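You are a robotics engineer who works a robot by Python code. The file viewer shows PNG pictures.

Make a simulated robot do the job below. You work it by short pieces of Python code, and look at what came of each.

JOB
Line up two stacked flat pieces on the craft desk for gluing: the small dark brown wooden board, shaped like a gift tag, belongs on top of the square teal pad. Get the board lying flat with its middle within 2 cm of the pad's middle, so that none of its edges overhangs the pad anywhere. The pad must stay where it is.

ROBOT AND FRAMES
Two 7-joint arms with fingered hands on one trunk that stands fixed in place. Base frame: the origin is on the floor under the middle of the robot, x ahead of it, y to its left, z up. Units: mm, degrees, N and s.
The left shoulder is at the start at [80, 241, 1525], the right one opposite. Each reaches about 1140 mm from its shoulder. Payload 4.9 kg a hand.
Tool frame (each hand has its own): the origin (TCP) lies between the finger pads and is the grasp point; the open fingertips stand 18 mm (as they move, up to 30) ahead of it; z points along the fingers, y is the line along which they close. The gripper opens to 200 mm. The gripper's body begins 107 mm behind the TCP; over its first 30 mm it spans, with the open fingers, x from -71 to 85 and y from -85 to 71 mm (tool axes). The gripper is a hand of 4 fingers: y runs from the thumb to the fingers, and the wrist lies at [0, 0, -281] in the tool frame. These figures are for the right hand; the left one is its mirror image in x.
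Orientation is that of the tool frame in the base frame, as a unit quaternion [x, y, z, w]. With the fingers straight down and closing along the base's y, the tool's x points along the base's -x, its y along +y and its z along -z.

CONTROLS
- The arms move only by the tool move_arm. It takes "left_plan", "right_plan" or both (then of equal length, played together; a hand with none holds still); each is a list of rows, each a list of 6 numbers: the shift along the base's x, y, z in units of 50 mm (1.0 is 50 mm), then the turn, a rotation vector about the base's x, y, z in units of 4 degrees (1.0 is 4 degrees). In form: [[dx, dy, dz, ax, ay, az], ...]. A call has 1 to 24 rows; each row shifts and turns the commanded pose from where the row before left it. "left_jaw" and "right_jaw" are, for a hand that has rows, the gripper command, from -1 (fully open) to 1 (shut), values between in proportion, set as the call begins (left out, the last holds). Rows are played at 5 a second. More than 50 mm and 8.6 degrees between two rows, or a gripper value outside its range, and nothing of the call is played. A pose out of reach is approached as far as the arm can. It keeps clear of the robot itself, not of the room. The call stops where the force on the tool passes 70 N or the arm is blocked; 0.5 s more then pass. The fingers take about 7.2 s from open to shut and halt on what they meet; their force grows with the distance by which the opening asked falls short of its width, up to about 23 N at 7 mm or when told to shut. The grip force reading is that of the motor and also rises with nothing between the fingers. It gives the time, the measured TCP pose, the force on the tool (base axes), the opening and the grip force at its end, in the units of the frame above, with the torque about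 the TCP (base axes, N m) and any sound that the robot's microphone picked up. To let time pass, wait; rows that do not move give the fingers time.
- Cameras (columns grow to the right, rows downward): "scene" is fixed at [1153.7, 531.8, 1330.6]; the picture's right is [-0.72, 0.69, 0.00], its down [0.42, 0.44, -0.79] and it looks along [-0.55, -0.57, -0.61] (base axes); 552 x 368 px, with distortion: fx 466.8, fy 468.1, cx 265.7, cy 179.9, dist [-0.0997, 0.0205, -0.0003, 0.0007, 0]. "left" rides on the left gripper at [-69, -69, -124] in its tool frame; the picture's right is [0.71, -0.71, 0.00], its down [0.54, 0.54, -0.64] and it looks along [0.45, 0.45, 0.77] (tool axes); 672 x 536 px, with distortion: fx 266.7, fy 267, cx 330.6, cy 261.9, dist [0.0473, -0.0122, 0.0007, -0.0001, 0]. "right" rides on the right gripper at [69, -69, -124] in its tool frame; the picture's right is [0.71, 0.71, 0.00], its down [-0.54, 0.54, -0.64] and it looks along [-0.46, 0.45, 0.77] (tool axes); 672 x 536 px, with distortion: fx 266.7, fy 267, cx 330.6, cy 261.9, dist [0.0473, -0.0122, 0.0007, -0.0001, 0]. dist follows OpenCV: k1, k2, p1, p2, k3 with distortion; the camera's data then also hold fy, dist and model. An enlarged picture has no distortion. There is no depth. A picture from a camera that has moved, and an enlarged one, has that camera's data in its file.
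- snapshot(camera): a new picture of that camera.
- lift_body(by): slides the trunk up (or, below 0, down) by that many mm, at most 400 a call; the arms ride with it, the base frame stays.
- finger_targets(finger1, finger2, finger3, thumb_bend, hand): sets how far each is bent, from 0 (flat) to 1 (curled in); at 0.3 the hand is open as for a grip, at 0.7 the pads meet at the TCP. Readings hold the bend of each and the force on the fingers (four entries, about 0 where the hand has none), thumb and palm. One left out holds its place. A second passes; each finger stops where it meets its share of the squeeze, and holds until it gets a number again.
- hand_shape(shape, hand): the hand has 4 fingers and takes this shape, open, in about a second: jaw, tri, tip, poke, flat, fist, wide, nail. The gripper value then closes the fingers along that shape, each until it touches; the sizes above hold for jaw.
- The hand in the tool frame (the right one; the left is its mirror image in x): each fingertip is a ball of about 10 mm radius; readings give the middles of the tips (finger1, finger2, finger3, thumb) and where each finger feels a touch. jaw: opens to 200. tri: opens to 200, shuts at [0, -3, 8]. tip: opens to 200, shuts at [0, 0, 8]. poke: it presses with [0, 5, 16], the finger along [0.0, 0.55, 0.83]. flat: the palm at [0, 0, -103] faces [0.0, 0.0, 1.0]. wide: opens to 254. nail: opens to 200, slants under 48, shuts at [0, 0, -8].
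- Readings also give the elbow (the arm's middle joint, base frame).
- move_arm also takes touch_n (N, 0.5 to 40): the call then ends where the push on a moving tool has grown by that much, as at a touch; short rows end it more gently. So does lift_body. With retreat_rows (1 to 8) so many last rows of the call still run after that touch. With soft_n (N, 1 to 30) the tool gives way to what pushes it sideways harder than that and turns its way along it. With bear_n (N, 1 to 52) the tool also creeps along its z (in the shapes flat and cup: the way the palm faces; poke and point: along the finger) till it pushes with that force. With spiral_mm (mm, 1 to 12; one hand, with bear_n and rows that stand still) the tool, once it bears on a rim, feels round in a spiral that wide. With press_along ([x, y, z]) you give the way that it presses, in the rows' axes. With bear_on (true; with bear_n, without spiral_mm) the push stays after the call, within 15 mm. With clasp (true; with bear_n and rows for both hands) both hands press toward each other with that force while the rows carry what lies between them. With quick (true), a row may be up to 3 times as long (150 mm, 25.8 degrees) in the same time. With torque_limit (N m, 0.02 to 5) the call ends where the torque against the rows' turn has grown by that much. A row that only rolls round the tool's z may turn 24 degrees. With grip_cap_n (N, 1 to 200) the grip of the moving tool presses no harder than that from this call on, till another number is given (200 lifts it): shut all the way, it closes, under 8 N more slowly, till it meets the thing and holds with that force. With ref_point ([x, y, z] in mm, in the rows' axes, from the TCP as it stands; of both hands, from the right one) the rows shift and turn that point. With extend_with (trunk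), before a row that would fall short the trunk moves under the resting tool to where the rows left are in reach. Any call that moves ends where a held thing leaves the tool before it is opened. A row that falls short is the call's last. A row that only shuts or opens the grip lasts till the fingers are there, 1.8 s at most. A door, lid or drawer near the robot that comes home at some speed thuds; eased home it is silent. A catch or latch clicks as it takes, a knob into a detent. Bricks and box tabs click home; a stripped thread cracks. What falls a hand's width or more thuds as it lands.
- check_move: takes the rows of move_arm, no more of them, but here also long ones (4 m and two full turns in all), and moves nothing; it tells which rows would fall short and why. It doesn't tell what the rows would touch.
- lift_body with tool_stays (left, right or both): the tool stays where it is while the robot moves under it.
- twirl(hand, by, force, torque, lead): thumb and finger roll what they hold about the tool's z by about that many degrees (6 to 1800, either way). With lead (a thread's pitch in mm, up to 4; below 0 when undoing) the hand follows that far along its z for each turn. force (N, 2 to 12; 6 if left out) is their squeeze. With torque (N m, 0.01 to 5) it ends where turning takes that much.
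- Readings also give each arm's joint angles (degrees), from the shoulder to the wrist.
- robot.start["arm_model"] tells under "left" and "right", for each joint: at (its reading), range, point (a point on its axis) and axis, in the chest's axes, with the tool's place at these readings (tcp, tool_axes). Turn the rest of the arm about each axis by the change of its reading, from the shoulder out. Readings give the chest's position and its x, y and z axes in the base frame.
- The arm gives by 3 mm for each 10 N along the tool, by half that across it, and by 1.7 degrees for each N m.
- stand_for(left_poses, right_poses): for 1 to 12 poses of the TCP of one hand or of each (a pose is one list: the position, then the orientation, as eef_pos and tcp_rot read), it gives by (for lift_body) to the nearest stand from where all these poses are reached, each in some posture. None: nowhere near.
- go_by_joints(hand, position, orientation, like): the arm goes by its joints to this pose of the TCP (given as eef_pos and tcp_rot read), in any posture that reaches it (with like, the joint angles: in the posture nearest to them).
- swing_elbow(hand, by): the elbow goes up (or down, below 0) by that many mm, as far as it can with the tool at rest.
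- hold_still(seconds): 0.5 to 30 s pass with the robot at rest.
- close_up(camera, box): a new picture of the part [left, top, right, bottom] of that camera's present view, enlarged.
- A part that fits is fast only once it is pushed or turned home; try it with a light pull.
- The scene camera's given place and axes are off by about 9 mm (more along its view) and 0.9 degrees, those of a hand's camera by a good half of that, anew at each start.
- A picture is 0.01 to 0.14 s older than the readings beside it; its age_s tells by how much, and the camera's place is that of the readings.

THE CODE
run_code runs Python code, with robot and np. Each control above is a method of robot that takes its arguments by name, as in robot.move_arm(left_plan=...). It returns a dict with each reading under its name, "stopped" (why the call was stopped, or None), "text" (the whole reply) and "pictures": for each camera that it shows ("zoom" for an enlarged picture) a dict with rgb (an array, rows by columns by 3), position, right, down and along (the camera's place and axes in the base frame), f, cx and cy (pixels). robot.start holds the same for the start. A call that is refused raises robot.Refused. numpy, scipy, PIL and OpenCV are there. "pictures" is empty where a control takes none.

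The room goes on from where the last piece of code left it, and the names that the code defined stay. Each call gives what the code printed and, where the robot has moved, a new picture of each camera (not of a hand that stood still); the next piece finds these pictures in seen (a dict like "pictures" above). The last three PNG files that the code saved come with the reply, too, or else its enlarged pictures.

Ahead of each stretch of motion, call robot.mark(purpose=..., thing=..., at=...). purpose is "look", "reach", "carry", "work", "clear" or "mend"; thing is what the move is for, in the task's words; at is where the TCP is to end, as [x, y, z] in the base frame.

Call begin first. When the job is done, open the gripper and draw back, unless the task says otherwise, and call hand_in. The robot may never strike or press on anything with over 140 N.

Request:
begin()

```text
The code runs in /workdir/runs/start0.
time: 0.0
left_eef_pos: [524.6, 264.3, 934.3]
left_tcp_rot: [0.0, 1.0, 0.0, -0.001]
left_ft_force: [-0.6, 0.2, -0.1]
left_moment: [-0.03, 0.0, 0.0]
left_opening: 200.0
left_grasp_force: 0.1
left_shape: jaw
left_bend: [0.3, 0.3, 0.3, 0.3]
left_finger forces: [0.0, 0.0, 0.0, 0.0, 0.1, 0.1]
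left_fingertips: [[-111.4, -0.2, 7.8], [-0.1, 110.5, 8.4], [109.3, -0.5, 8.0], [0.3, -110.3, 8.6]]
left_joint angles: [2.1, 1.2, 0.9, 114.0, 0.0, -115.0, 87.0]
left_elbow: [132.6, 243.1, 1082.2]
right_eef_pos: [568.6, -143.6, 929.9]
right_tcp_rot: [-0.001, 1.0, 0.0, -0.001]
right_ft_force: [0.0, -0.5, 0.0]
right_moment: [-0.01, 0.03, 0.03]
right_opening: 199.9
right_grasp_force: 0.0
right_shape: jaw
right_bend: [0.3, 0.3, 0.3, 0.3]
right_finger forces: [0.1, 0.0, 0.1, 0.0, 0.0, 0.1]
right_fingertips: [[109.1, 0.3, 7.8], [-0.2, 108.8, 8.0], [-108.1, -0.6, 8.4], [-0.1, -110.1, 7.9]]
right_joint angles: [-7.3, 7.5, -4.3, 105.7, 0.6, -113.1, -78.2]
right_elbow: [175.5, -223.8, 1087.0]
trunk travel left (down, up): [-543.0, 297.0]
chest position: [4.1, 0.8, 1524.7]
chest axes: [[1.0, -0.0002, -0.003], [0.0002, 1.0, -0.0003], [0.003, 0.0003, 1.0]]
at 0 s; pictures: scene, right, left
```

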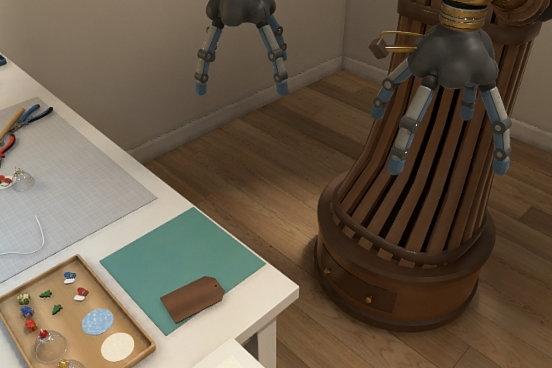

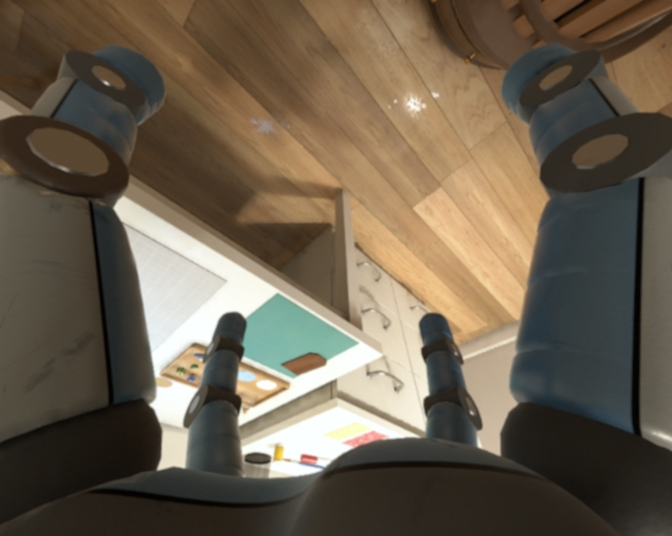

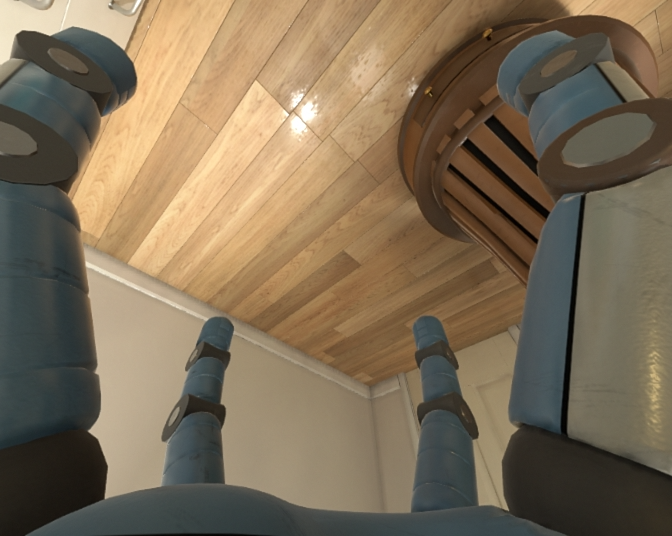

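```python
from PIL import Image
import cv2
print(robot.start.keys())
for k,v in robot.start['pictures'].items():
    print(k, {a:b for a,b in v.items() if a!='rgb'})
z1=robot.close_up(camera='scene',box=[85,195,310,345])
zs=z1['pictures']['zoom']
print({a:b for a,b in zs.items() if a!='rgb'}, zs['rgb'].shape)
Image.fromarray(zs['rgb']).save('zs.png')
z2=robot.close_up(camera='right',box=[230,280,390,400])
zr=z2['pictures']['zoom']
print({a:b for a,b in zr.items() if a!='rgb'}, zr['rgb'].shape)
Image.fromarray(zr['rgb']).save('zr.png')
z3=robot.close_up(camera='scene',box=[145,265,240,335])
zs2=z3['pictures']['zoom']
Image.fromarray(zs2['rgb']).save('zs2.png')
print(robot.start['arm_model'])
```

```text
dict_keys(['stopped', 'text', 'time', 'left_eef_pos', 'left_tcp_rot', 'left_ft_force', 'left_moment', 'left_opening', 'left_grasp_force', 'left_shape', 'left_bend', 'left_finger forces', 'left_fingertips', 'left_joint angles', 'left_elbow', 'right_eef_pos', 'right_tcp_rot', 'right_ft_force', 'right_moment', 'right_opening', 'right_grasp_force', 'right_shape', 'right_bend', 'right_finger forces', 'right_fingertips', 'right_joint angles', 'right_elbow', 'trunk travel left (down, up)', 'chest position', 'chest axes', 'pictures', 'arm_model'])
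scene {'position': array([1153.7,  531.8, 1330.6]), 'right': array([-0.7227,  0.6912,  0.    ]), 'down': array([ 0.423 ,  0.4423, -0.7909]), 'along': array([-0.5467, -0.5715, -0.612 ]), 'f': 466.8, 'cx': 265.7, 'cy': 179.9, 'fy': 468.1, 'dist': array([-0.0997,  0.0205, -0.0003,  0.0007,  0.    ]), 'model': 'radial', 'age_s': 0.067}
right {'position': array([ 498.2, -214.6, 1052.9]), 'right': array([-0.7059,  0.7083,  0.0011]), 'down': array([0.5426, 0.5398, 0.6436]), 'along': array([ 0.4552,  0.455 , -0.7654]), 'f': 266.7, 'cx': 330.6, 'cy': 261.9, 'fy': 267.0, 'dist': array([ 0.0473, -0.0122,  0.0007, -0.0001,  0.    ]), 'model': 'radial', 'age_s': 0.03}
left {'position': array([ 595.8,  196.2, 1055.7]), 'right': array([-7.065e-01, -7.077e-01, -3.000e-04]), 'down': array([-0.5414,  0.5402,  0.6443]), 'along': array([-0.4557,  0.4554, -0.7648]), 'f': 266.7, 'cx': 330.6, 'cy': 261.9, 'fy': 267.0, 'dist': array([ 0.0473, -0.0122,  0.0007, -0.0001,  0.    ]), 'model': 'radial', 'age_s': 0.024}
{'position': array([1153.7,  531.8, 1330.6]), 'right': array([-0.7227,  0.6912,  0.    ]), 'down': array([ 0.423 ,  0.4423, -0.7909]), 'along': array([-0.5467, -0.5715, -0.612 ]), 'f': 1116.1, 'cx': 444.7, 'cy': -34.6, 'age_s': 0.067} (372, 552, 3)
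{'position': array([ 498.2, -214.6, 1052.9]), 'right': array([-0.7059,  0.7083,  0.0011]), 'down': array([0.5426, 0.5398, 0.6436]), 'along': array([ 0.4552,  0.455 , -0.7654]), 'f': 1125.8, 'cx': 421.8, 'cy': -56.6, 'age_s': 0.03} (538, 672, 3)
{'left': {'at': [2.06, 1.2, 0.92, 113.95, -0.02, -115.04, 87.0], 'range': [[-107.0, 107.0], [-66.0, 124.0], [-147.0, 147.0], [2.0, 147.0], [-164.0, 164.0], [-115.0, 115.0], [-172.0, 172.0]], 'point': [[75.0, 240.4, 110.8], [75.4, 240.5, 0.4], [78.6, 240.6, -133.7], [127.4, 243.1, -445.6], [264.4, 250.2, -426.5], [517.7, 263.5, -306.5], [518.1, 263.5, -376.5]], 'axis': [[-0.003, -0.0003, 1.0], [0.0359, -0.9994, -0.0002], [-0.024, -0.0011, 0.9997], [0.052, -0.9986, 0.0002], [-0.9027, -0.0471, -0.4278], [0.0521, -0.9986, -0.0001], [-0.005, -0.0003, 1.0]], 'slides': [False, False, False, False, False, False, False], 'tcp': [519.1, 263.6, -587.2], 'tool_axes': [[-1.0, 0.0001, -0.005], [0.0001, 1.0, 0.0003], [0.005, 0.0003, -1.0]]}, 'right': {'at': [-7.3, 7.53, -4.32, 105.69, 0.59, -113.08, -78.16], 'range': [[-107.0, 107.0], [-66.0, 124.0], [-147.0, 147.0], [2.0, 147.0], [-164.0, 164.0], [-115.0, 115.0], [-172.0, 172.0]], 'point': [[75.0, -241.4, 110.6], [75.4, -241.4, 0.3], [93.2, -239.1, -132.6], [175.0, -225.5, -437.3], [309.8, -197.7, -422.9], [562.0, -144.9, -311.6], [562.4, -144.9, -381.6]], 'axis': [[0.003, 0.0003, -1.0], [0.1271, -0.9919, 0.0001], [0.1329, 0.0169, -0.991], [0.2008, -0.9796, 0.0102], [0.8985, 0.1883, 0.3966], [0.2048, -0.9788, 0.0007], [0.0051, 0.0003, -1.0]], 'slides': [False, False, False, False, False, False, False], 'tcp': [563.5, -144.8, -592.3], 'tool_axes': [[-1.0, 0.0003, -0.0051], [0.0003, 1.0, 0.0003], [0.0051, 0.0003, -1.0]]}}
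at 0 s; pictures: zs.png, zr.png, zs2.png
```

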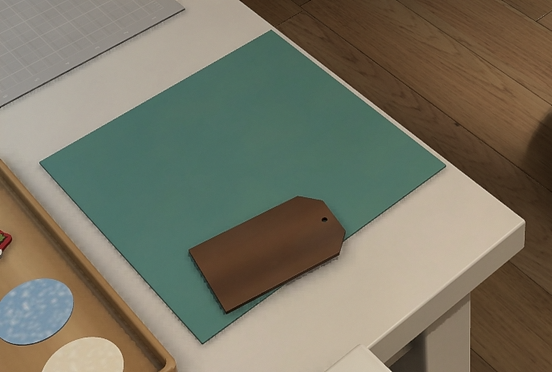

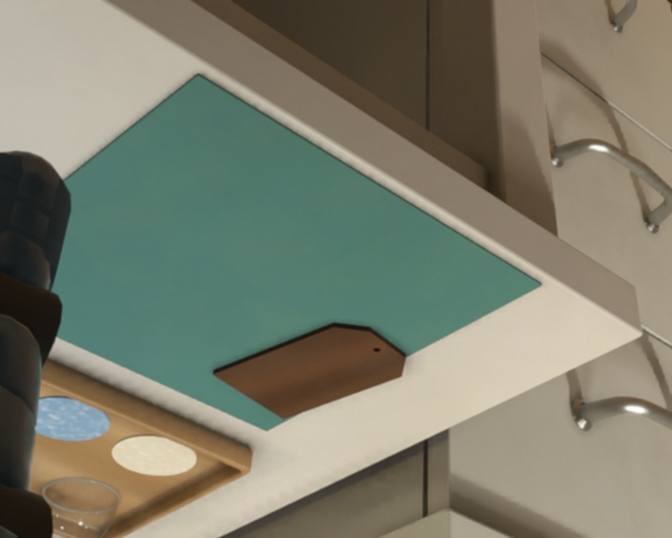

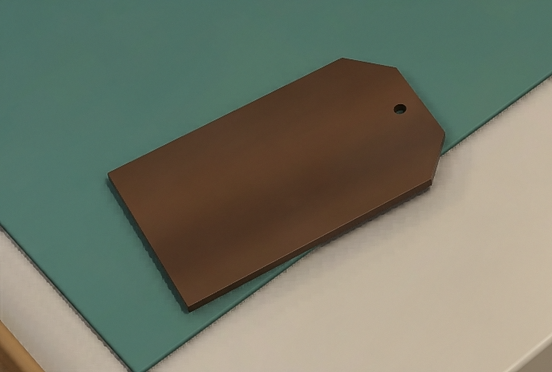

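```python
def ray(p,u,v):
    if 'dist' in p:
        K=np.array([[p['f'],0,p['cx']],[0,p['fy'],p['cy']],[0,0,1]])
        x,y=cv2.undistortPoints(np.array([[[u,v]]],float),K,np.array(p['dist']))[0,0]
    else:
        x=(u-p['cx'])/p['f']; y=(v-p['cy'])/p['f']
    d=p['right']*x+p['down']*y+p['along']
    return np.array(p['position'],float), d/np.linalg.norm(d)
def tri(*rs):
    A=np.zeros((3,3));b=np.zeros(3)
    for o,d in rs:
        M=np.eye(3)-np.outer(d,d);A+=M;b+=M@o
    X=np.linalg.solve(A,b)
    return X,[np.linalg.norm(np.cross(X-o,d)) for o,d in rs]
def onz(p,u,v,z):
    o,d=ray(p,u,v); return o+d*(z-o[2])/d[2]
np.set_printoptions(precision=1,suppress=True)
for n,a,b in [('A',(272,30),(199,74)),('B',(446,166),(541,284)),('C',(203,343),(268,430)),('T',(524,221),(641,333)),('hole',(325,219.5),(376.5,350))]:
    print(n,tri(ray(zs,*a),ray(zr,*b)))
for n,a,b in [('b1',(107,174),(214,374)),('b2',(343,58),(335,327)),('b3',(397,67),(370,329)),('b4',(445,133),(405,356)),('b5',(432,179),(403,376)),('b6',(188,306),(285,419)),('hole',(399.5,108.5),(376.5,350))]:
    print(n,tri(ray(zs2,*a),ray(zr,*b)))
for z in (720,730,740,750,760):
    P=[onz(zs,*a,z) for a in [(272,30),(446,166),(203,343),(39,162)]]
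    print(z,P,[np.linalg.norm(P[i]-P[i-1]) for i in range(4)])
```

```text
A (array([789.5, -47.5, 746.9]), [np.float64(0.027005084692313018), np.float64(0.02700508469230811)])
B (array([789.1, 153.8, 749. ]), [np.float64(1.225887659888396), np.float64(1.2258876598884536)])
C (array([989.8, 154.3, 748.7]), [np.float64(0.7792251312355577), np.float64(0.7792251312355291)])
T (array([783.8, 223. , 747.5]), [np.float64(1.601522655832622), np.float64(1.6015226558326245)])
hole (array([881.3, 134.8, 752.9]), [np.float64(0.6580970111672453), np.float64(0.6580970111674401)])
b1 (array([959.2,  93. , 751.5]), [np.float64(0.7903426953277167), np.float64(0.7903426953276914)])
b2 (array([881.4, 106.6, 752.2]), [np.float64(0.9265060011783208), np.float64(0.9265060011781092)])
b3 (array([871.3, 120.6, 751.7]), [np.float64(0.8965763384078168), np.float64(0.896576338407654)])
b4 (array([877. , 150.4, 751.6]), [np.float64(0.7345386728019025), np.float64(0.734538672801707)])
b5 (array([890.8, 161.9, 752.6]), [np.float64(1.1941104900362416), np.float64(1.1941104900362376)])
b6 (array([968.3, 148.3, 752.4]), [np.float64(1.1573887579765982), np.float64(1.157388757976544)])
hole (array([881.5, 134.7, 752.9]), [np.float64(0.9174190652855795), np.float64(0.9174190652854456)])
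720 [array([772.7, -74.2, 720. ]), array([771.9, 134.1, 720. ]), array([982.2, 135. , 720. ]), array([983.4, -73.5, 720. ])] [np.float64(210.7033858124278), np.float64(208.32958144361535), np.float64(210.24022187482623), np.float64(208.57496522849237)]
730 [array([779. , -64.3, 730. ]), array([778.2, 140.6, 730. ]), array([985. , 141.5, 730. ]), array([986.2, -63.6, 730. ])] [np.float64(207.2526261364955), np.float64(204.91769835413584), np.float64(206.79704758929032), np.float64(205.15906340686627)]
740 [array([785.2, -54.4, 740. ]), array([784.4, 147.1, 740. ]), array([987.8, 148. , 740. ]), array([989. , -53.7, 740. ])] [np.float64(203.8018664605632), np.float64(201.50581526465638), np.float64(203.35387330375426), np.float64(201.7431615852402)]
750 [array([791.5, -44.5, 750. ]), array([790.7, 153.6, 750. ]), array([990.6, 154.5, 750. ]), array([991.8, -43.8, 750. ])] [np.float64(200.3511067846309), np.float64(198.09393217517692), np.float64(199.9106990182183), np.float64(198.32725976361405)]
760 [array([797.7, -34.5, 760. ]), array([796.9, 160.2, 760. ]), array([993.4, 161. , 760. ]), array([994.6, -33.9, 760. ])] [np.float64(196.9003471086986), np.float64(194.68204908569743), np.float64(196.4675247326824), np.float64(194.91135794198786)]
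at 0 s; pictures: none, as the robot has not moved
```

```python
def zoom(cam,box,name=None,scale=1):
    p=robot.close_up(camera=cam,box=box)['pictures']['zoom']
    if name:
        im=Image.fromarray(p['rgb'])
        if scale!=1: im=im.resize((int(im.width*scale),int(im.height*scale)),Image.LANCZOS)
        im.save(name)
    return p
za=zoom('scene',[155,305,200,340],'a.png',2)
print({a:b for a,b in za.items() if a!='rgb'},za['rgb'].shape)
zb=zoom('scene',[360,60,530,190],'b.png',2)
zc=zoom('right',[140,300,440,500],'c.png',1.5)
from scipy.spatial.transform import Rotation as R
Rdown=R.from_quat([0,1,0,0])
def ori(yaw,tilt=0):
    return R.from_euler('z',yaw,degrees=True)*R.from_euler('y',-tilt,degrees=True)*Rdown
for tilt in (0,5,10,15,20,30):
    q=list(ori(-9.7,tilt).as_quat())
    print(tilt,ori(-9.7,tilt).apply([0,0,1]).round(2).tolist(),robot.stand_for(left_poses=[[919,128,765]+q,[919,128,810]+q,[890,54,765]+q,[890,54,810]+q])['text'])
```

```text
{'position': array([1153.7,  531.8, 1330.6]), 'right': array([-0.7,  0.7,  0. ]), 'down': array([ 0.4,  0.4, -0.8]), 'along': array([-0.5, -0.6, -0.6]), 'f': 4742.1, 'cx': 1185.7, 'cy': -1279.4, 'age_s': 0.067} (372, 552, 3)
0 [0.0, 0.0, -1.0] by: None
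5 [0.09, -0.01, -1.0] by: None
10 [0.17, -0.03, -0.98] by: -400.0
15 [0.26, -0.04, -0.97] by: -400.0
20 [0.34, -0.06, -0.94] by: -400.0
30 [0.49, -0.08, -0.87] by: -500.0
at 0 s; pictures: scene, a.png, b.png, c.png
```

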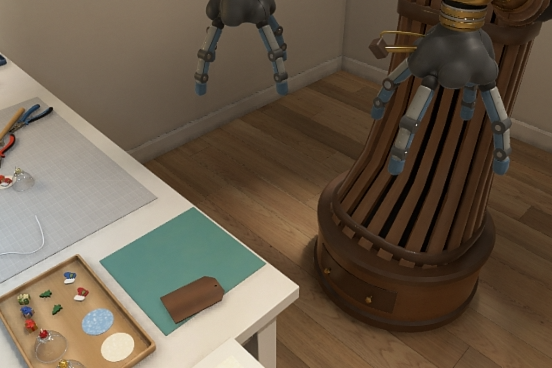

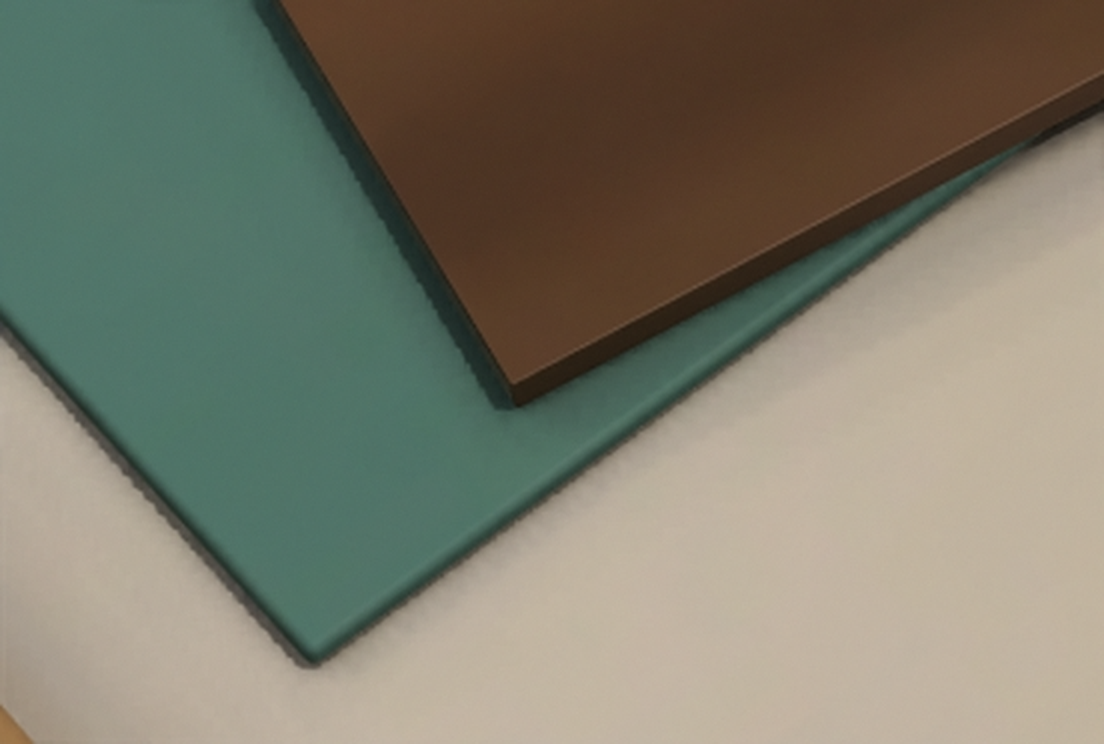

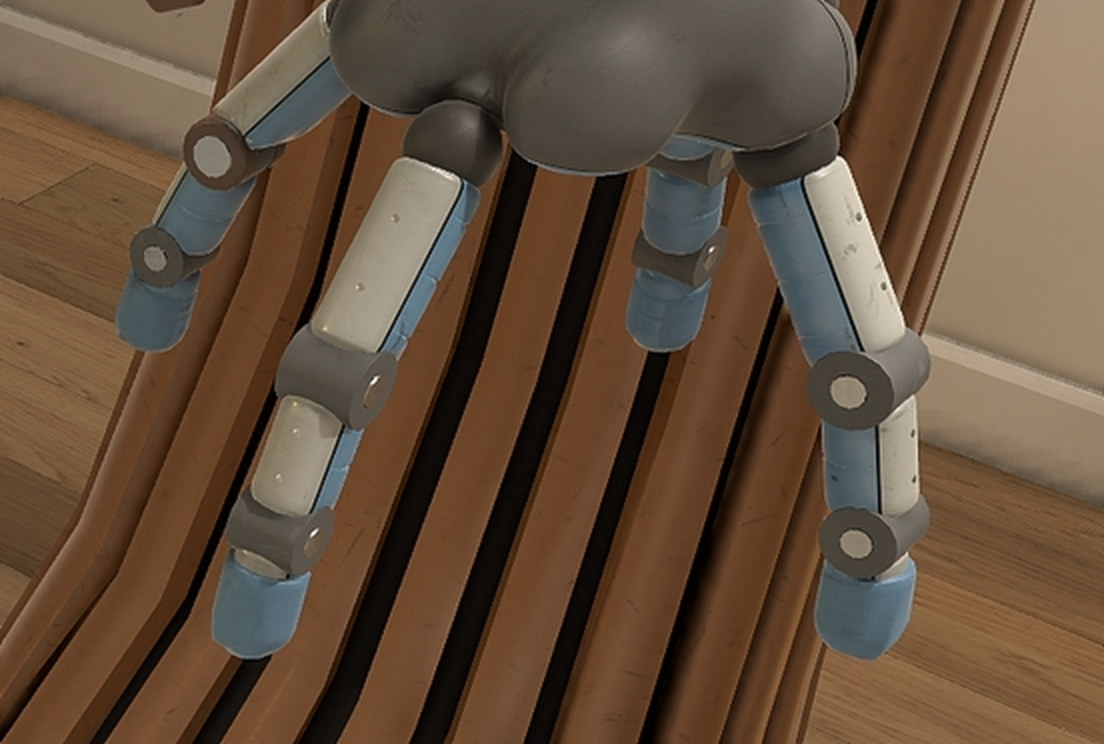

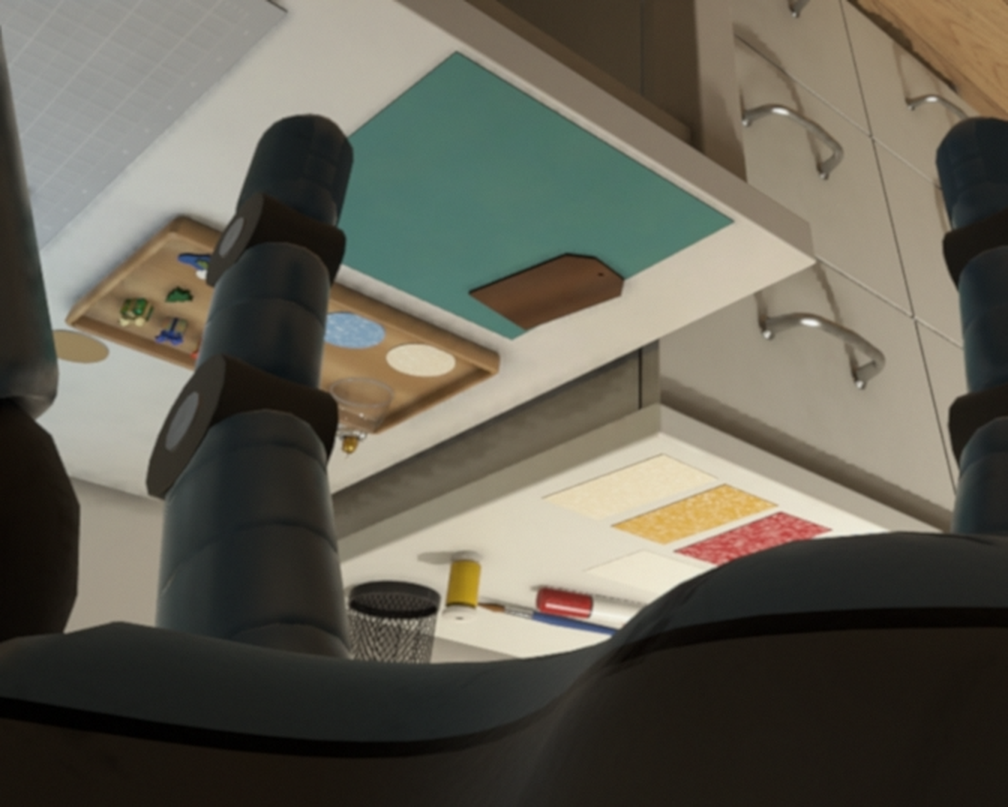

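```python
np.set_printoptions(precision=2,suppress=True)
S0=robot.start['pictures']['scene']; R0=robot.start['pictures']['right']
print('cabinet corner',tri(ray(zs,360,344),ray(zc,662/1.5,433/1.5)))
print('tray corner',tri(ray(zs,175,361),ray(zc,499/1.5,371/1.5)))
print('mat corner',tri(ray(zs,185,10),ray(zc,287/1.5,12/1.5)))
zd=zoom('scene',[480,120,525,180],'a.png',2)
ze=zoom('left',[170,305,260,400],'b.png',1)
zf=zoom('left',[0,10,150,140],'c.png',1)
def proj(p,X):
    d=np.array(X,float)-p['position']; x,y,z=d@p['right'],d@p['down'],d@p['along']
    if 'dist' in p:
        K=np.array([[p['f'],0,p['cx']],[0,p['fy'],p['cy']],[0,0,1]])
        return cv2.projectPoints(np.array([[x,y,z]]),np.zeros(3),np.zeros(3),K,np.array(p['dist']))[0][0,0]
    return np.array([p['cx']+p['f']*x/z,p['cy']+p['f']*y/z])
def tips(r,h):
    return np.array(r[h+'_eef_pos'])+R.from_quat(r[h+'_tcp_rot']).apply(np.array(r[h+'_fingertips']))
for h in ('left','right'):
    for t in tips(robot.start,h): print(h,t,proj(S0,t))
B=np.array([onz(zs2,*a,752) for a in [(107,174),(343,58),(397,67),(445,133),(432,179),(188,306)]])
def centroid(P):
    x,y=P[:,0],P[:,1];c=x*np.roll(y,-1)-np.roll(x,-1)*y
    return np.array([((x+np.roll(x,-1))*c).sum(),((y+np.roll(y,-1))*c).sum()])/(3*c.sum())
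P0=np.array([onz(zs,*a,749) for a in [(272,30),(446,166),(203,343),(39,162)]])
print(B,centroid(B),(B[0]+B[5]+B[2]+B[3])/4,P0,centroid(P0))
```

```text
cabinet corner (array([940.95, 246.7 , 797.66]), [np.float64(2.5836048715096145), np.float64(2.5836048715095736)])
tray corner (array([1011.36,  161.37,  761.11]), [np.float64(0.9623279511100652), np.float64(0.9623279511098835)])
mat corner (array([ 825.15, -119.14,  745.31]), [np.float64(0.9004006670921934), np.float64(0.9004006670920951)])
left [635.98 264.1  926.28] [393.96 167.91]
left [524.68 374.8  925.9 ] [497.29 169.51]
left [415.28 263.8  926.52] [464.16 116.32]
left [524.28 154.   925.7 ] [376.88 114.81]
right [ 459.48 -143.52  922.32] [281.67  56.52]
right [568.57 -34.8  921.9 ] [281.97  88.65]
right [ 676.68 -143.98  921.28] [202.44  88.13]
right [ 568.9 -253.7  922. ] [211.06  56.11]
[[959.76  92.62 752.  ]
 [881.91 105.74 752.  ]
 [872.04 120.16 752.  ]
 [877.66 150.14 752.  ]
 [891.32 160.6  752.  ]
 [968.84 147.08 752.  ]] [920.76 127.28] [919.57 127.5  752.  ] [[790.84 -45.45 749.  ]
 [790.07 152.99 749.  ]
 [990.32 153.88 749.  ]
 [991.53 -44.79 749.  ]] [890.71  54.12]
at 0 s; pictures: a.png, b.png, c.png
```

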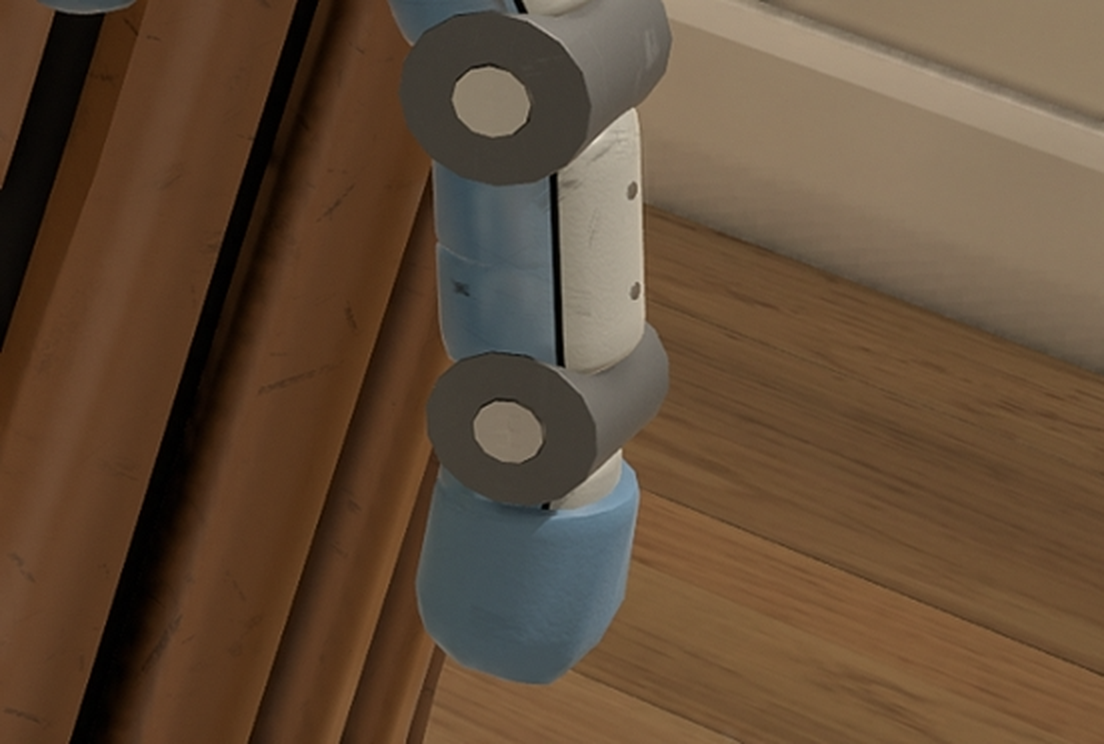

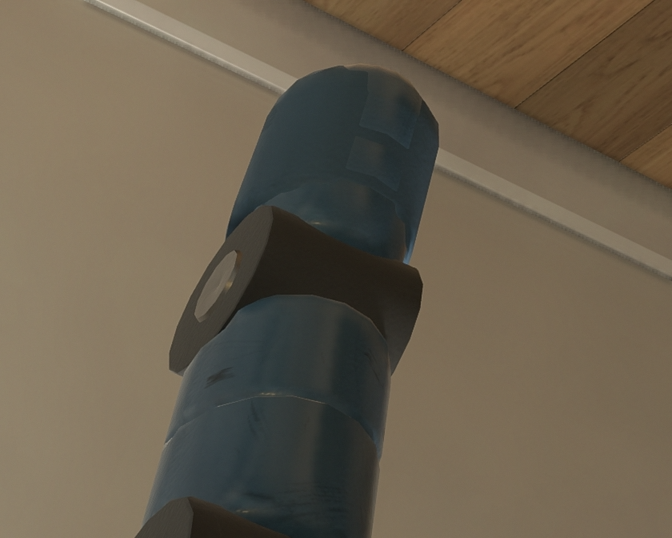

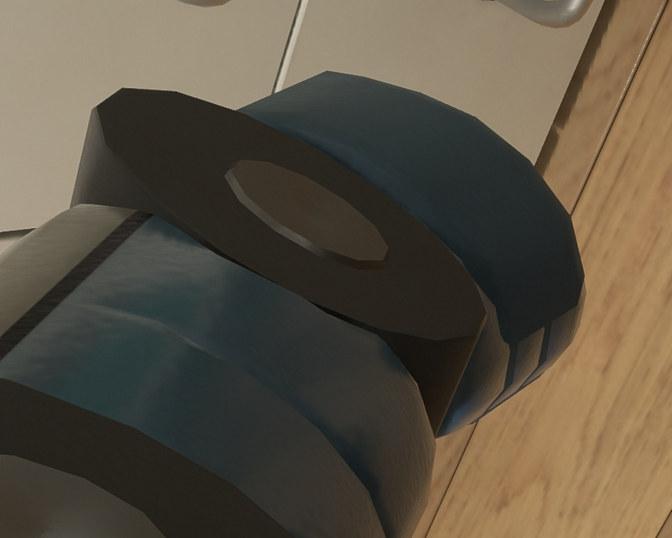

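```python
def lean_ori(h,yaw,lean):
    az=np.radians((135 if h=='left' else 225)+yaw)
    a=np.array([np.cos(az),np.sin(az),0])   # the wrist leans this way
    ax=np.cross([0,0,1],a)
    return R.from_rotvec(ax*np.radians(lean))*R.from_euler('z',yaw,degrees=True)*Rdown
RL=lean_ori('left',10,30); RR=lean_ori('right',0,32)
def low_mid(h,r=20,z=10):
    return np.array([r/2,r/2,z]) if h=='left' else np.array([r/2,-r/2,z])
def tcp_for(h,Rr,pt): return np.array(pt,float)+[0,0,10]-Rr.apply(low_mid(h))
def spheres(h,p,Rr,r=20):
    S=[]
    for d in ([1,0],[0,1],[-1,0],[0,-1]):
        for rr,z,rad in [(r,10,11),(r,-15,13),(r+15,-32,12),(r+35,-48,17),(56,-80,14),(55,-110,18)]:
            S.append([d[0]*rr,d[1]*rr,z,rad])
    S+= [[0,0,-140,72],[0,0,-220,45],[0,0,-281,60],[69*(1 if h=='right' else -1),-69,-128,25]]
    S=np.array(S,float);return p+Rr.apply(S[:,:3]),S[:,3]
pL0=tcp_for('left',RL,[920,127,752]);pL1=tcp_for('left',RL,[890.7,54,752]);pR=tcp_for('right',RR,[845,-20,749])
print(pL0,pL1,pR)
a,ra=spheres('left',pL1,RL);b,rb=spheres('right',pR,RR)
D=np.linalg.norm(a[:,None]-b[None],axis=2)-ra[:,None]-rb[None]
i,j=np.unravel_index(D.argmin(),D.shape);print('gap',D.min(),a[i],b[j],i,j)
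print('low L',np.sort(a[:,2]-ra)[:8],'low R',np.sort(b[:,2]-rb)[:8],b[-1])
def rows(p0,R0_,p1,R1_,n,ease=True):
    t=np.linspace(0,1,n+1); s=(3*t**2-2*t**3) if ease else t
    ds=np.diff(s); dp=(np.array(p1)-np.array(p0))/50; dr=np.degrees((R1_*R0_.inv()).as_rotvec())/4
    return [list(map(float,np.r_[dp*k,dr*k])) for k in ds]
st=robot.start
def pose(r,h): return np.array(r[h+'_eef_pos'],float),R.from_quat(r[h+'_tcp_rot'])
for H in (130,160):
    lp=rows(*pose(st,'left'),pL0+[0,0,H+22],RL,4,False)+[[0,0,-0.6,0,0,0],list((pL1-pL0)/50)+[0,0,0]]
    rp=rows(*pose(st,'right'),pR+[0,0,H+22],RR,4,False)+[[0,0,-0.6,0,0,0],[0]*6]
    print(H,robot.check_move(left_plan=lp,right_plan=rp)['text'])
    print(np.linalg.norm(pL0+RL.apply([0,0,-281])-[80,241,1525-H]),np.linalg.norm(pR+RR.apply([0,0,-281])-[80,-241,1525-H]))
zt1=zoom('scene',[180,55,300,110],'a.png',2)
Image.fromarray(zb['rgb']).resize((1104,744),Image.LANCZOS).save('b.png')
for h,z_ in (('left',zb),('right',zt1)):
    for t in tips(st,h): print(h,proj(z_,t)*2, 10*z_['f']*2/((t-z_['position'])@z_['along']))
```

```text
[925.94 122.84 777.73] [896.64  49.84 777.73] [849.73 -15.27 774.97]
gap 7.5000985449517685 [839.3   89.99 898.97] [827.57  17.57 836.29] 24 9
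low L [751.   751.   765.14 765.14 770.65 770.65 781.07 781.07] low R [748.   748.   762.99 762.99 767.2  767.2  777.   777.  ] [ 743.26 -121.74  831.81]
130 every row is in reach
left fingertips at the last pose, as now bent (base frame): [[999.0, 72.0, 933.0], [888.0, 149.0, 855.0], [799.0, 22.0, 855.0], [910.0, -55.0, 933.0]]
right fingertips at the last pose, as now bent (base frame): [[752.0, -5.0, 849.0], [844.0, 88.0, 931.0], [953.0, -22.0, 931.0], [860.0, -115.0, 849.0]]
821.8029120376066 775.6928520780609
160 every row is in reach
left fingertips at the last pose, as now bent (base frame): [[999.0, 72.0, 963.0], [888.0, 149.0, 885.0], [799.0, 22.0, 885.0], [910.0, -55.0, 963.0]]
right fingertips at the last pose, as now bent (base frame): [[752.0, -5.0, 879.0], [844.0, 88.0, 961.0], [953.0, -22.0, 961.0], [860.0, -115.0, 879.0]]
808.5945175749575 761.3776802153794
left [245.78 619.81] 37.79529397382175
left [843.19 627.87] 37.91655645415959
left [650.21 328.87] 32.12329156773133
left [150.55 324.7 ] 31.97767781111086
right [935.49 134.96] 41.881513698834
right [937.84 431.42] 47.5751036547363
right [209.44 425.  ] 47.380679810911104
right [287.   129.49] 41.744045023146526
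at 0 s; pictures: scene, a.png, b.png
```

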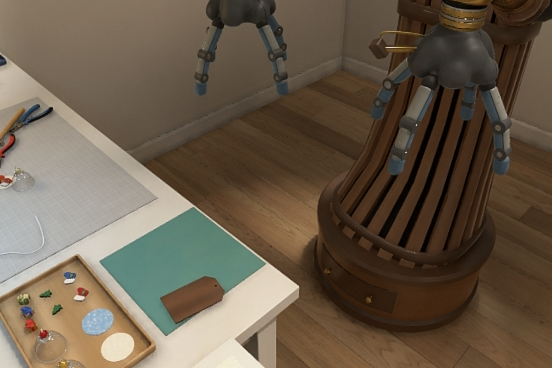

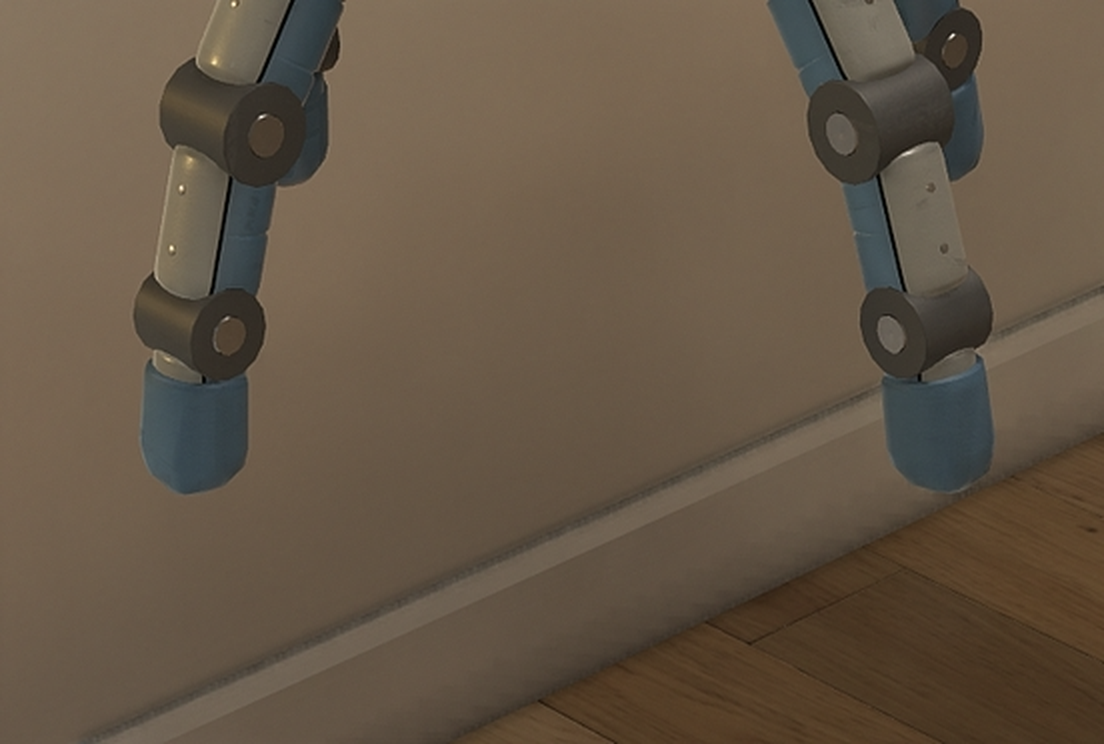

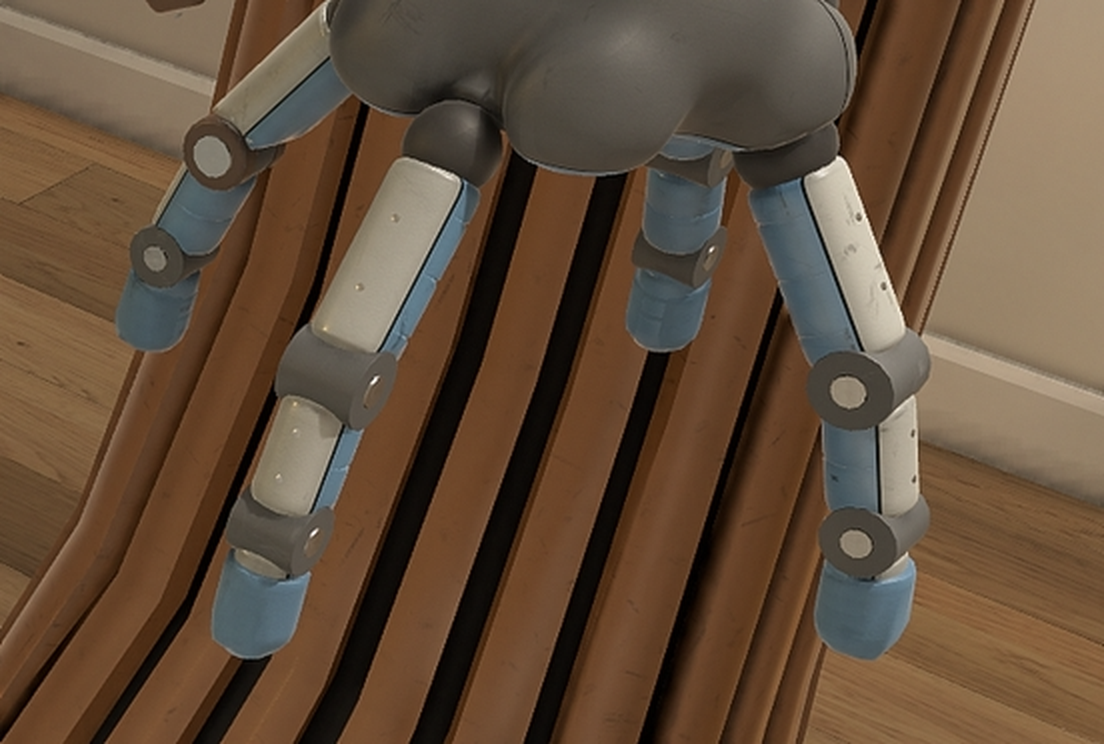

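```python
res=[]
for yl,ll in [(10,30),(0,30),(0,35),(-10,35)]:
  for yr,lr in [(0,40),(15,35),(15,40),(30,35),(30,40),(45,35)]:
    for hx in (820,845,870,900,930):
        RL_=lean_ori('left',yl,ll);RR_=lean_ori('right',yr,lr)
        p0=tcp_for('left',RL_,[920,127,752]);p1=tcp_for('left',RL_,[890.7,54,752]);pr=tcp_for('right',RR_,[hx,-26,749])
        a,ra=spheres('left',p1,RL_);b,rb=spheres('right',pr,RR_)
        D=np.linalg.norm(a[:,None]-b[None],axis=2)-ra[:,None]-rb[None]
        dl=np.linalg.norm(p0+RL_.apply([0,0,-281])-[80,241,1385]);dr=np.linalg.norm(pr+RR_.apply([0,0,-281])-[80,-241,1385])
        if dl<830 and dr<830: res.append((round(D.min()),yl,ll,yr,lr,hx,round(dl),round(dr),round(b[-1,2]-25-747)))
for r_ in sorted(res,reverse=True)[:30]: print(r_)
```

```text
(36, 0, 35, 0, 40, 820, 822, 736, 39)
(30, 0, 35, 15, 40, 820, 822, 764, 39)
(28, 0, 35, 15, 40, 845, 822, 786, 39)
(27, 10, 30, 15, 40, 820, 817, 764, 39)
(26, 10, 30, 0, 40, 820, 817, 736, 39)
(23, 0, 35, 15, 35, 845, 822, 789, 52)
(23, 0, 35, 15, 35, 820, 822, 768, 52)
(21, 10, 30, 15, 40, 845, 817, 786, 39)
(20, 10, 30, 15, 35, 820, 817, 768, 52)
(20, 0, 35, 30, 40, 845, 822, 821, 39)
(20, 0, 35, 30, 40, 820, 822, 800, 39)
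(19, 10, 30, 0, 40, 845, 817, 757, 39)
(19, 0, 35, 0, 40, 845, 822, 757, 39)
(17, 10, 30, 30, 40, 820, 817, 800, 39)
(15, 10, 30, 15, 35, 845, 817, 789, 52)
(14, 0, 35, 30, 35, 845, 822, 821, 52)
(13, 10, 30, 15, 40, 870, 817, 807, 39)
(13, 0, 35, 30, 35, 820, 822, 799, 52)
(11, 10, 30, 30, 40, 845, 817, 821, 39)
(11, 10, 30, 30, 35, 820, 817, 799, 52)
(8, 10, 30, 15, 35, 870, 817, 811, 52)
(6, 0, 35, 15, 40, 870, 822, 807, 39)
(5, 10, 30, 30, 35, 845, 817, 821, 52)
(4, 10, 30, 0, 40, 870, 817, 779, 39)
(0, 0, 35, 15, 35, 870, 822, 811, 52)
(-4, 0, 35, 0, 40, 870, 822, 779, 39)
(-18, 0, 35, 0, 40, 900, 822, 804, 39)
(-23, 10, 30, 0, 40, 900, 817, 804, 39)
at 0 s; pictures: none, as the robot has not moved
```

```python
RL=lean_ori('left',0,35); RR=lean_ori('right',8,40)
pL0=tcp_for('left',RL,[920,127,752]);pL1=tcp_for('left',RL,[890.7,54,752]);pR=tcp_for('right',RR,[826,-22,749])
H=135
lp=rows(*pose(st,'left'),pL0+[0,0,H+22],RL,24); rp=rows(*pose(st,'right'),pR+[0,0,H+22],RR,24)
c=robot.check_move(left_plan=lp,right_plan=rp);print(c['text'])
assert 'every row is in reach' in c['text']
robot.mark(purpose='reach',thing='wooden board and teal pad',at=[float(v) for v in pL0+[0,0,H+22]])
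r=robot.move_arm(left_plan=lp,right_plan=rp,left_jaw=0.8,right_jaw=0.8)
print(r['text'])
r1=r
```

```text
every row is in reach
left fingertips at the last pose, as now bent (base frame): [[1026.0, 129.0, 974.0], [936.0, 219.0, 885.0], [826.0, 109.0, 885.0], [916.0, 19.0, 974.0]]
right fingertips at the last pose, as now bent (base frame): [[734.0, -16.0, 877.0], [806.0, 78.0, 976.0], [929.0, -15.0, 976.0], [857.0, -110.0, 877.0]]
time: 6.0
left_eef_pos: [921.9, 122.6, 935.3]
left_tcp_rot: [0.0, 0.954, -0.211, 0.215]
left_ft_force: [-0.9, -0.1, 0.2]
left_moment: [-0.01, -0.01, 0.03]
left_opening: 19.7
left_grasp_force: 0.1
left_shape: jaw
left_bend: [0.66, 0.66, 0.66, 0.66]
left_finger forces: [0.0, 0.0, 0.0, 0.2, 0.0, 0.1]
left_fingertips: [[-20.1, -0.4, 8.4], [-0.2, 20.4, 8.1], [19.5, 0.2, 8.1], [0.1, -19.2, 7.9]]
left_joint angles: [-3.2, 38.0, 5.7, 53.9, 23.0, -67.8, 83.6]
left_elbow: [388.1, 228.7, 1198.3]
right_eef_pos: [828.6, -19.4, 932.0]
right_tcp_rot: [-0.063, 0.938, 0.258, 0.222]
right_ft_force: [0.3, 0.8, 0.6]
right_moment: [0.03, 0.04, 0.03]
right_opening: 19.9
right_grasp_force: 0.1
right_shape: jaw
right_bend: [0.66, 0.66, 0.66, 0.66]
right_finger forces: [0.0, 0.0, 0.0, 0.0, 0.0, 0.0]
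right_fingertips: [[19.7, 0.8, 8.2], [0.3, 20.3, 8.3], [-20.2, -0.1, 7.4], [-0.5, -19.7, 7.5]]
right_joint angles: [-6.8, 24.8, -0.2, 73.1, 29.4, -70.2, -93.9]
right_elbow: [304.9, -215.8, 1137.6]
left joints allow a turn about the tool's z of: [270.0, -100.0]
right joints allow a turn about the tool's z of: [340.0, -80.0]
trunk travel left (down, up): [-543.0, 297.0]
chest position: [7.8, 1.2, 1524.9]
chest axes: [[1.0, 0.0, -0.0051], [0.0, 1.0, -0.0002], [0.0051, 0.0002, 1.0]]
at 6 s; pictures: scene, right, left
```

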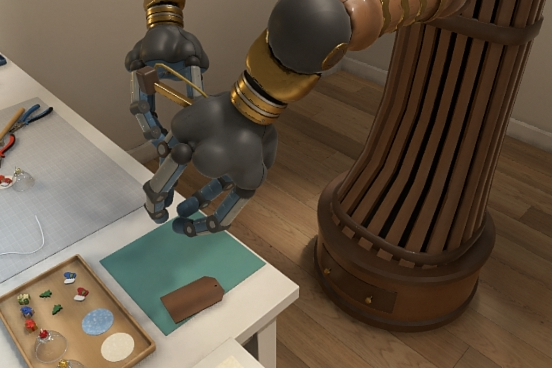

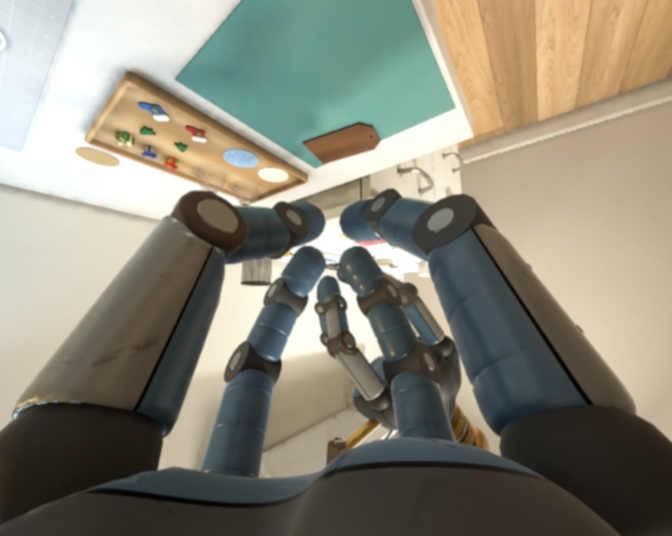

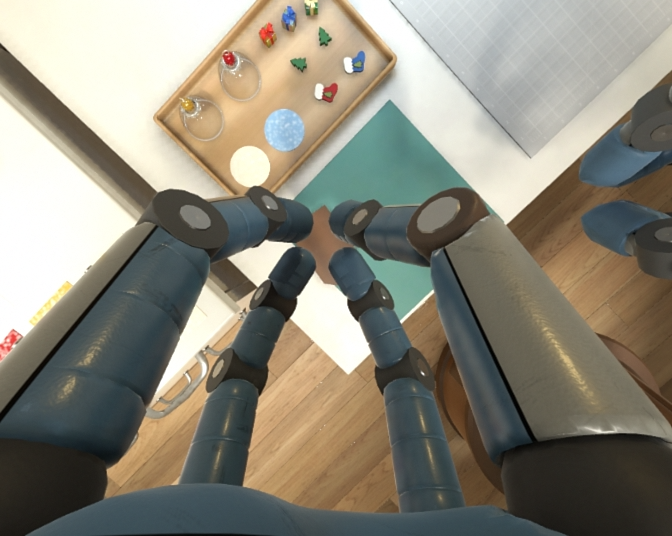

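```python
from PIL import ImageDraw
def overlay(p,polys,name,scale=1.5,pts=()):
    im=Image.fromarray(p['rgb']);im=im.resize((int(im.width*scale),int(im.height*scale)),Image.LANCZOS);d=ImageDraw.Draw(im)
    for P in polys:
        for X in P:
            u,v=(proj(p,X)+0.5)*scale; d.ellipse([u-3,v-3,u+3,v+3],outline='red')
    for X in pts:
        u,v=(proj(p,X)+0.5)*scale; d.ellipse([u-3,v-3,u+3,v+3],outline='yellow')
    im.save(name)
zl1=zoom('left',[260,90,520,390]); overlay(zl1,[B,P0,[[783.8,223,747.5],[825,-119,747]]],'a.png',pts=tips(r1,'left'))
zr1=zoom('right',[165,0,485,200]); overlay(zr1,[B,P0,[[783.8,223,747.5]]],'b.png')
zs1=zoom('scene',[125,160,260,260]); overlay(zs1,[],'c.png',2,pts=tips(r1,'left'))
```

```text
at 6 s; pictures: a.png, b.png, c.png
```

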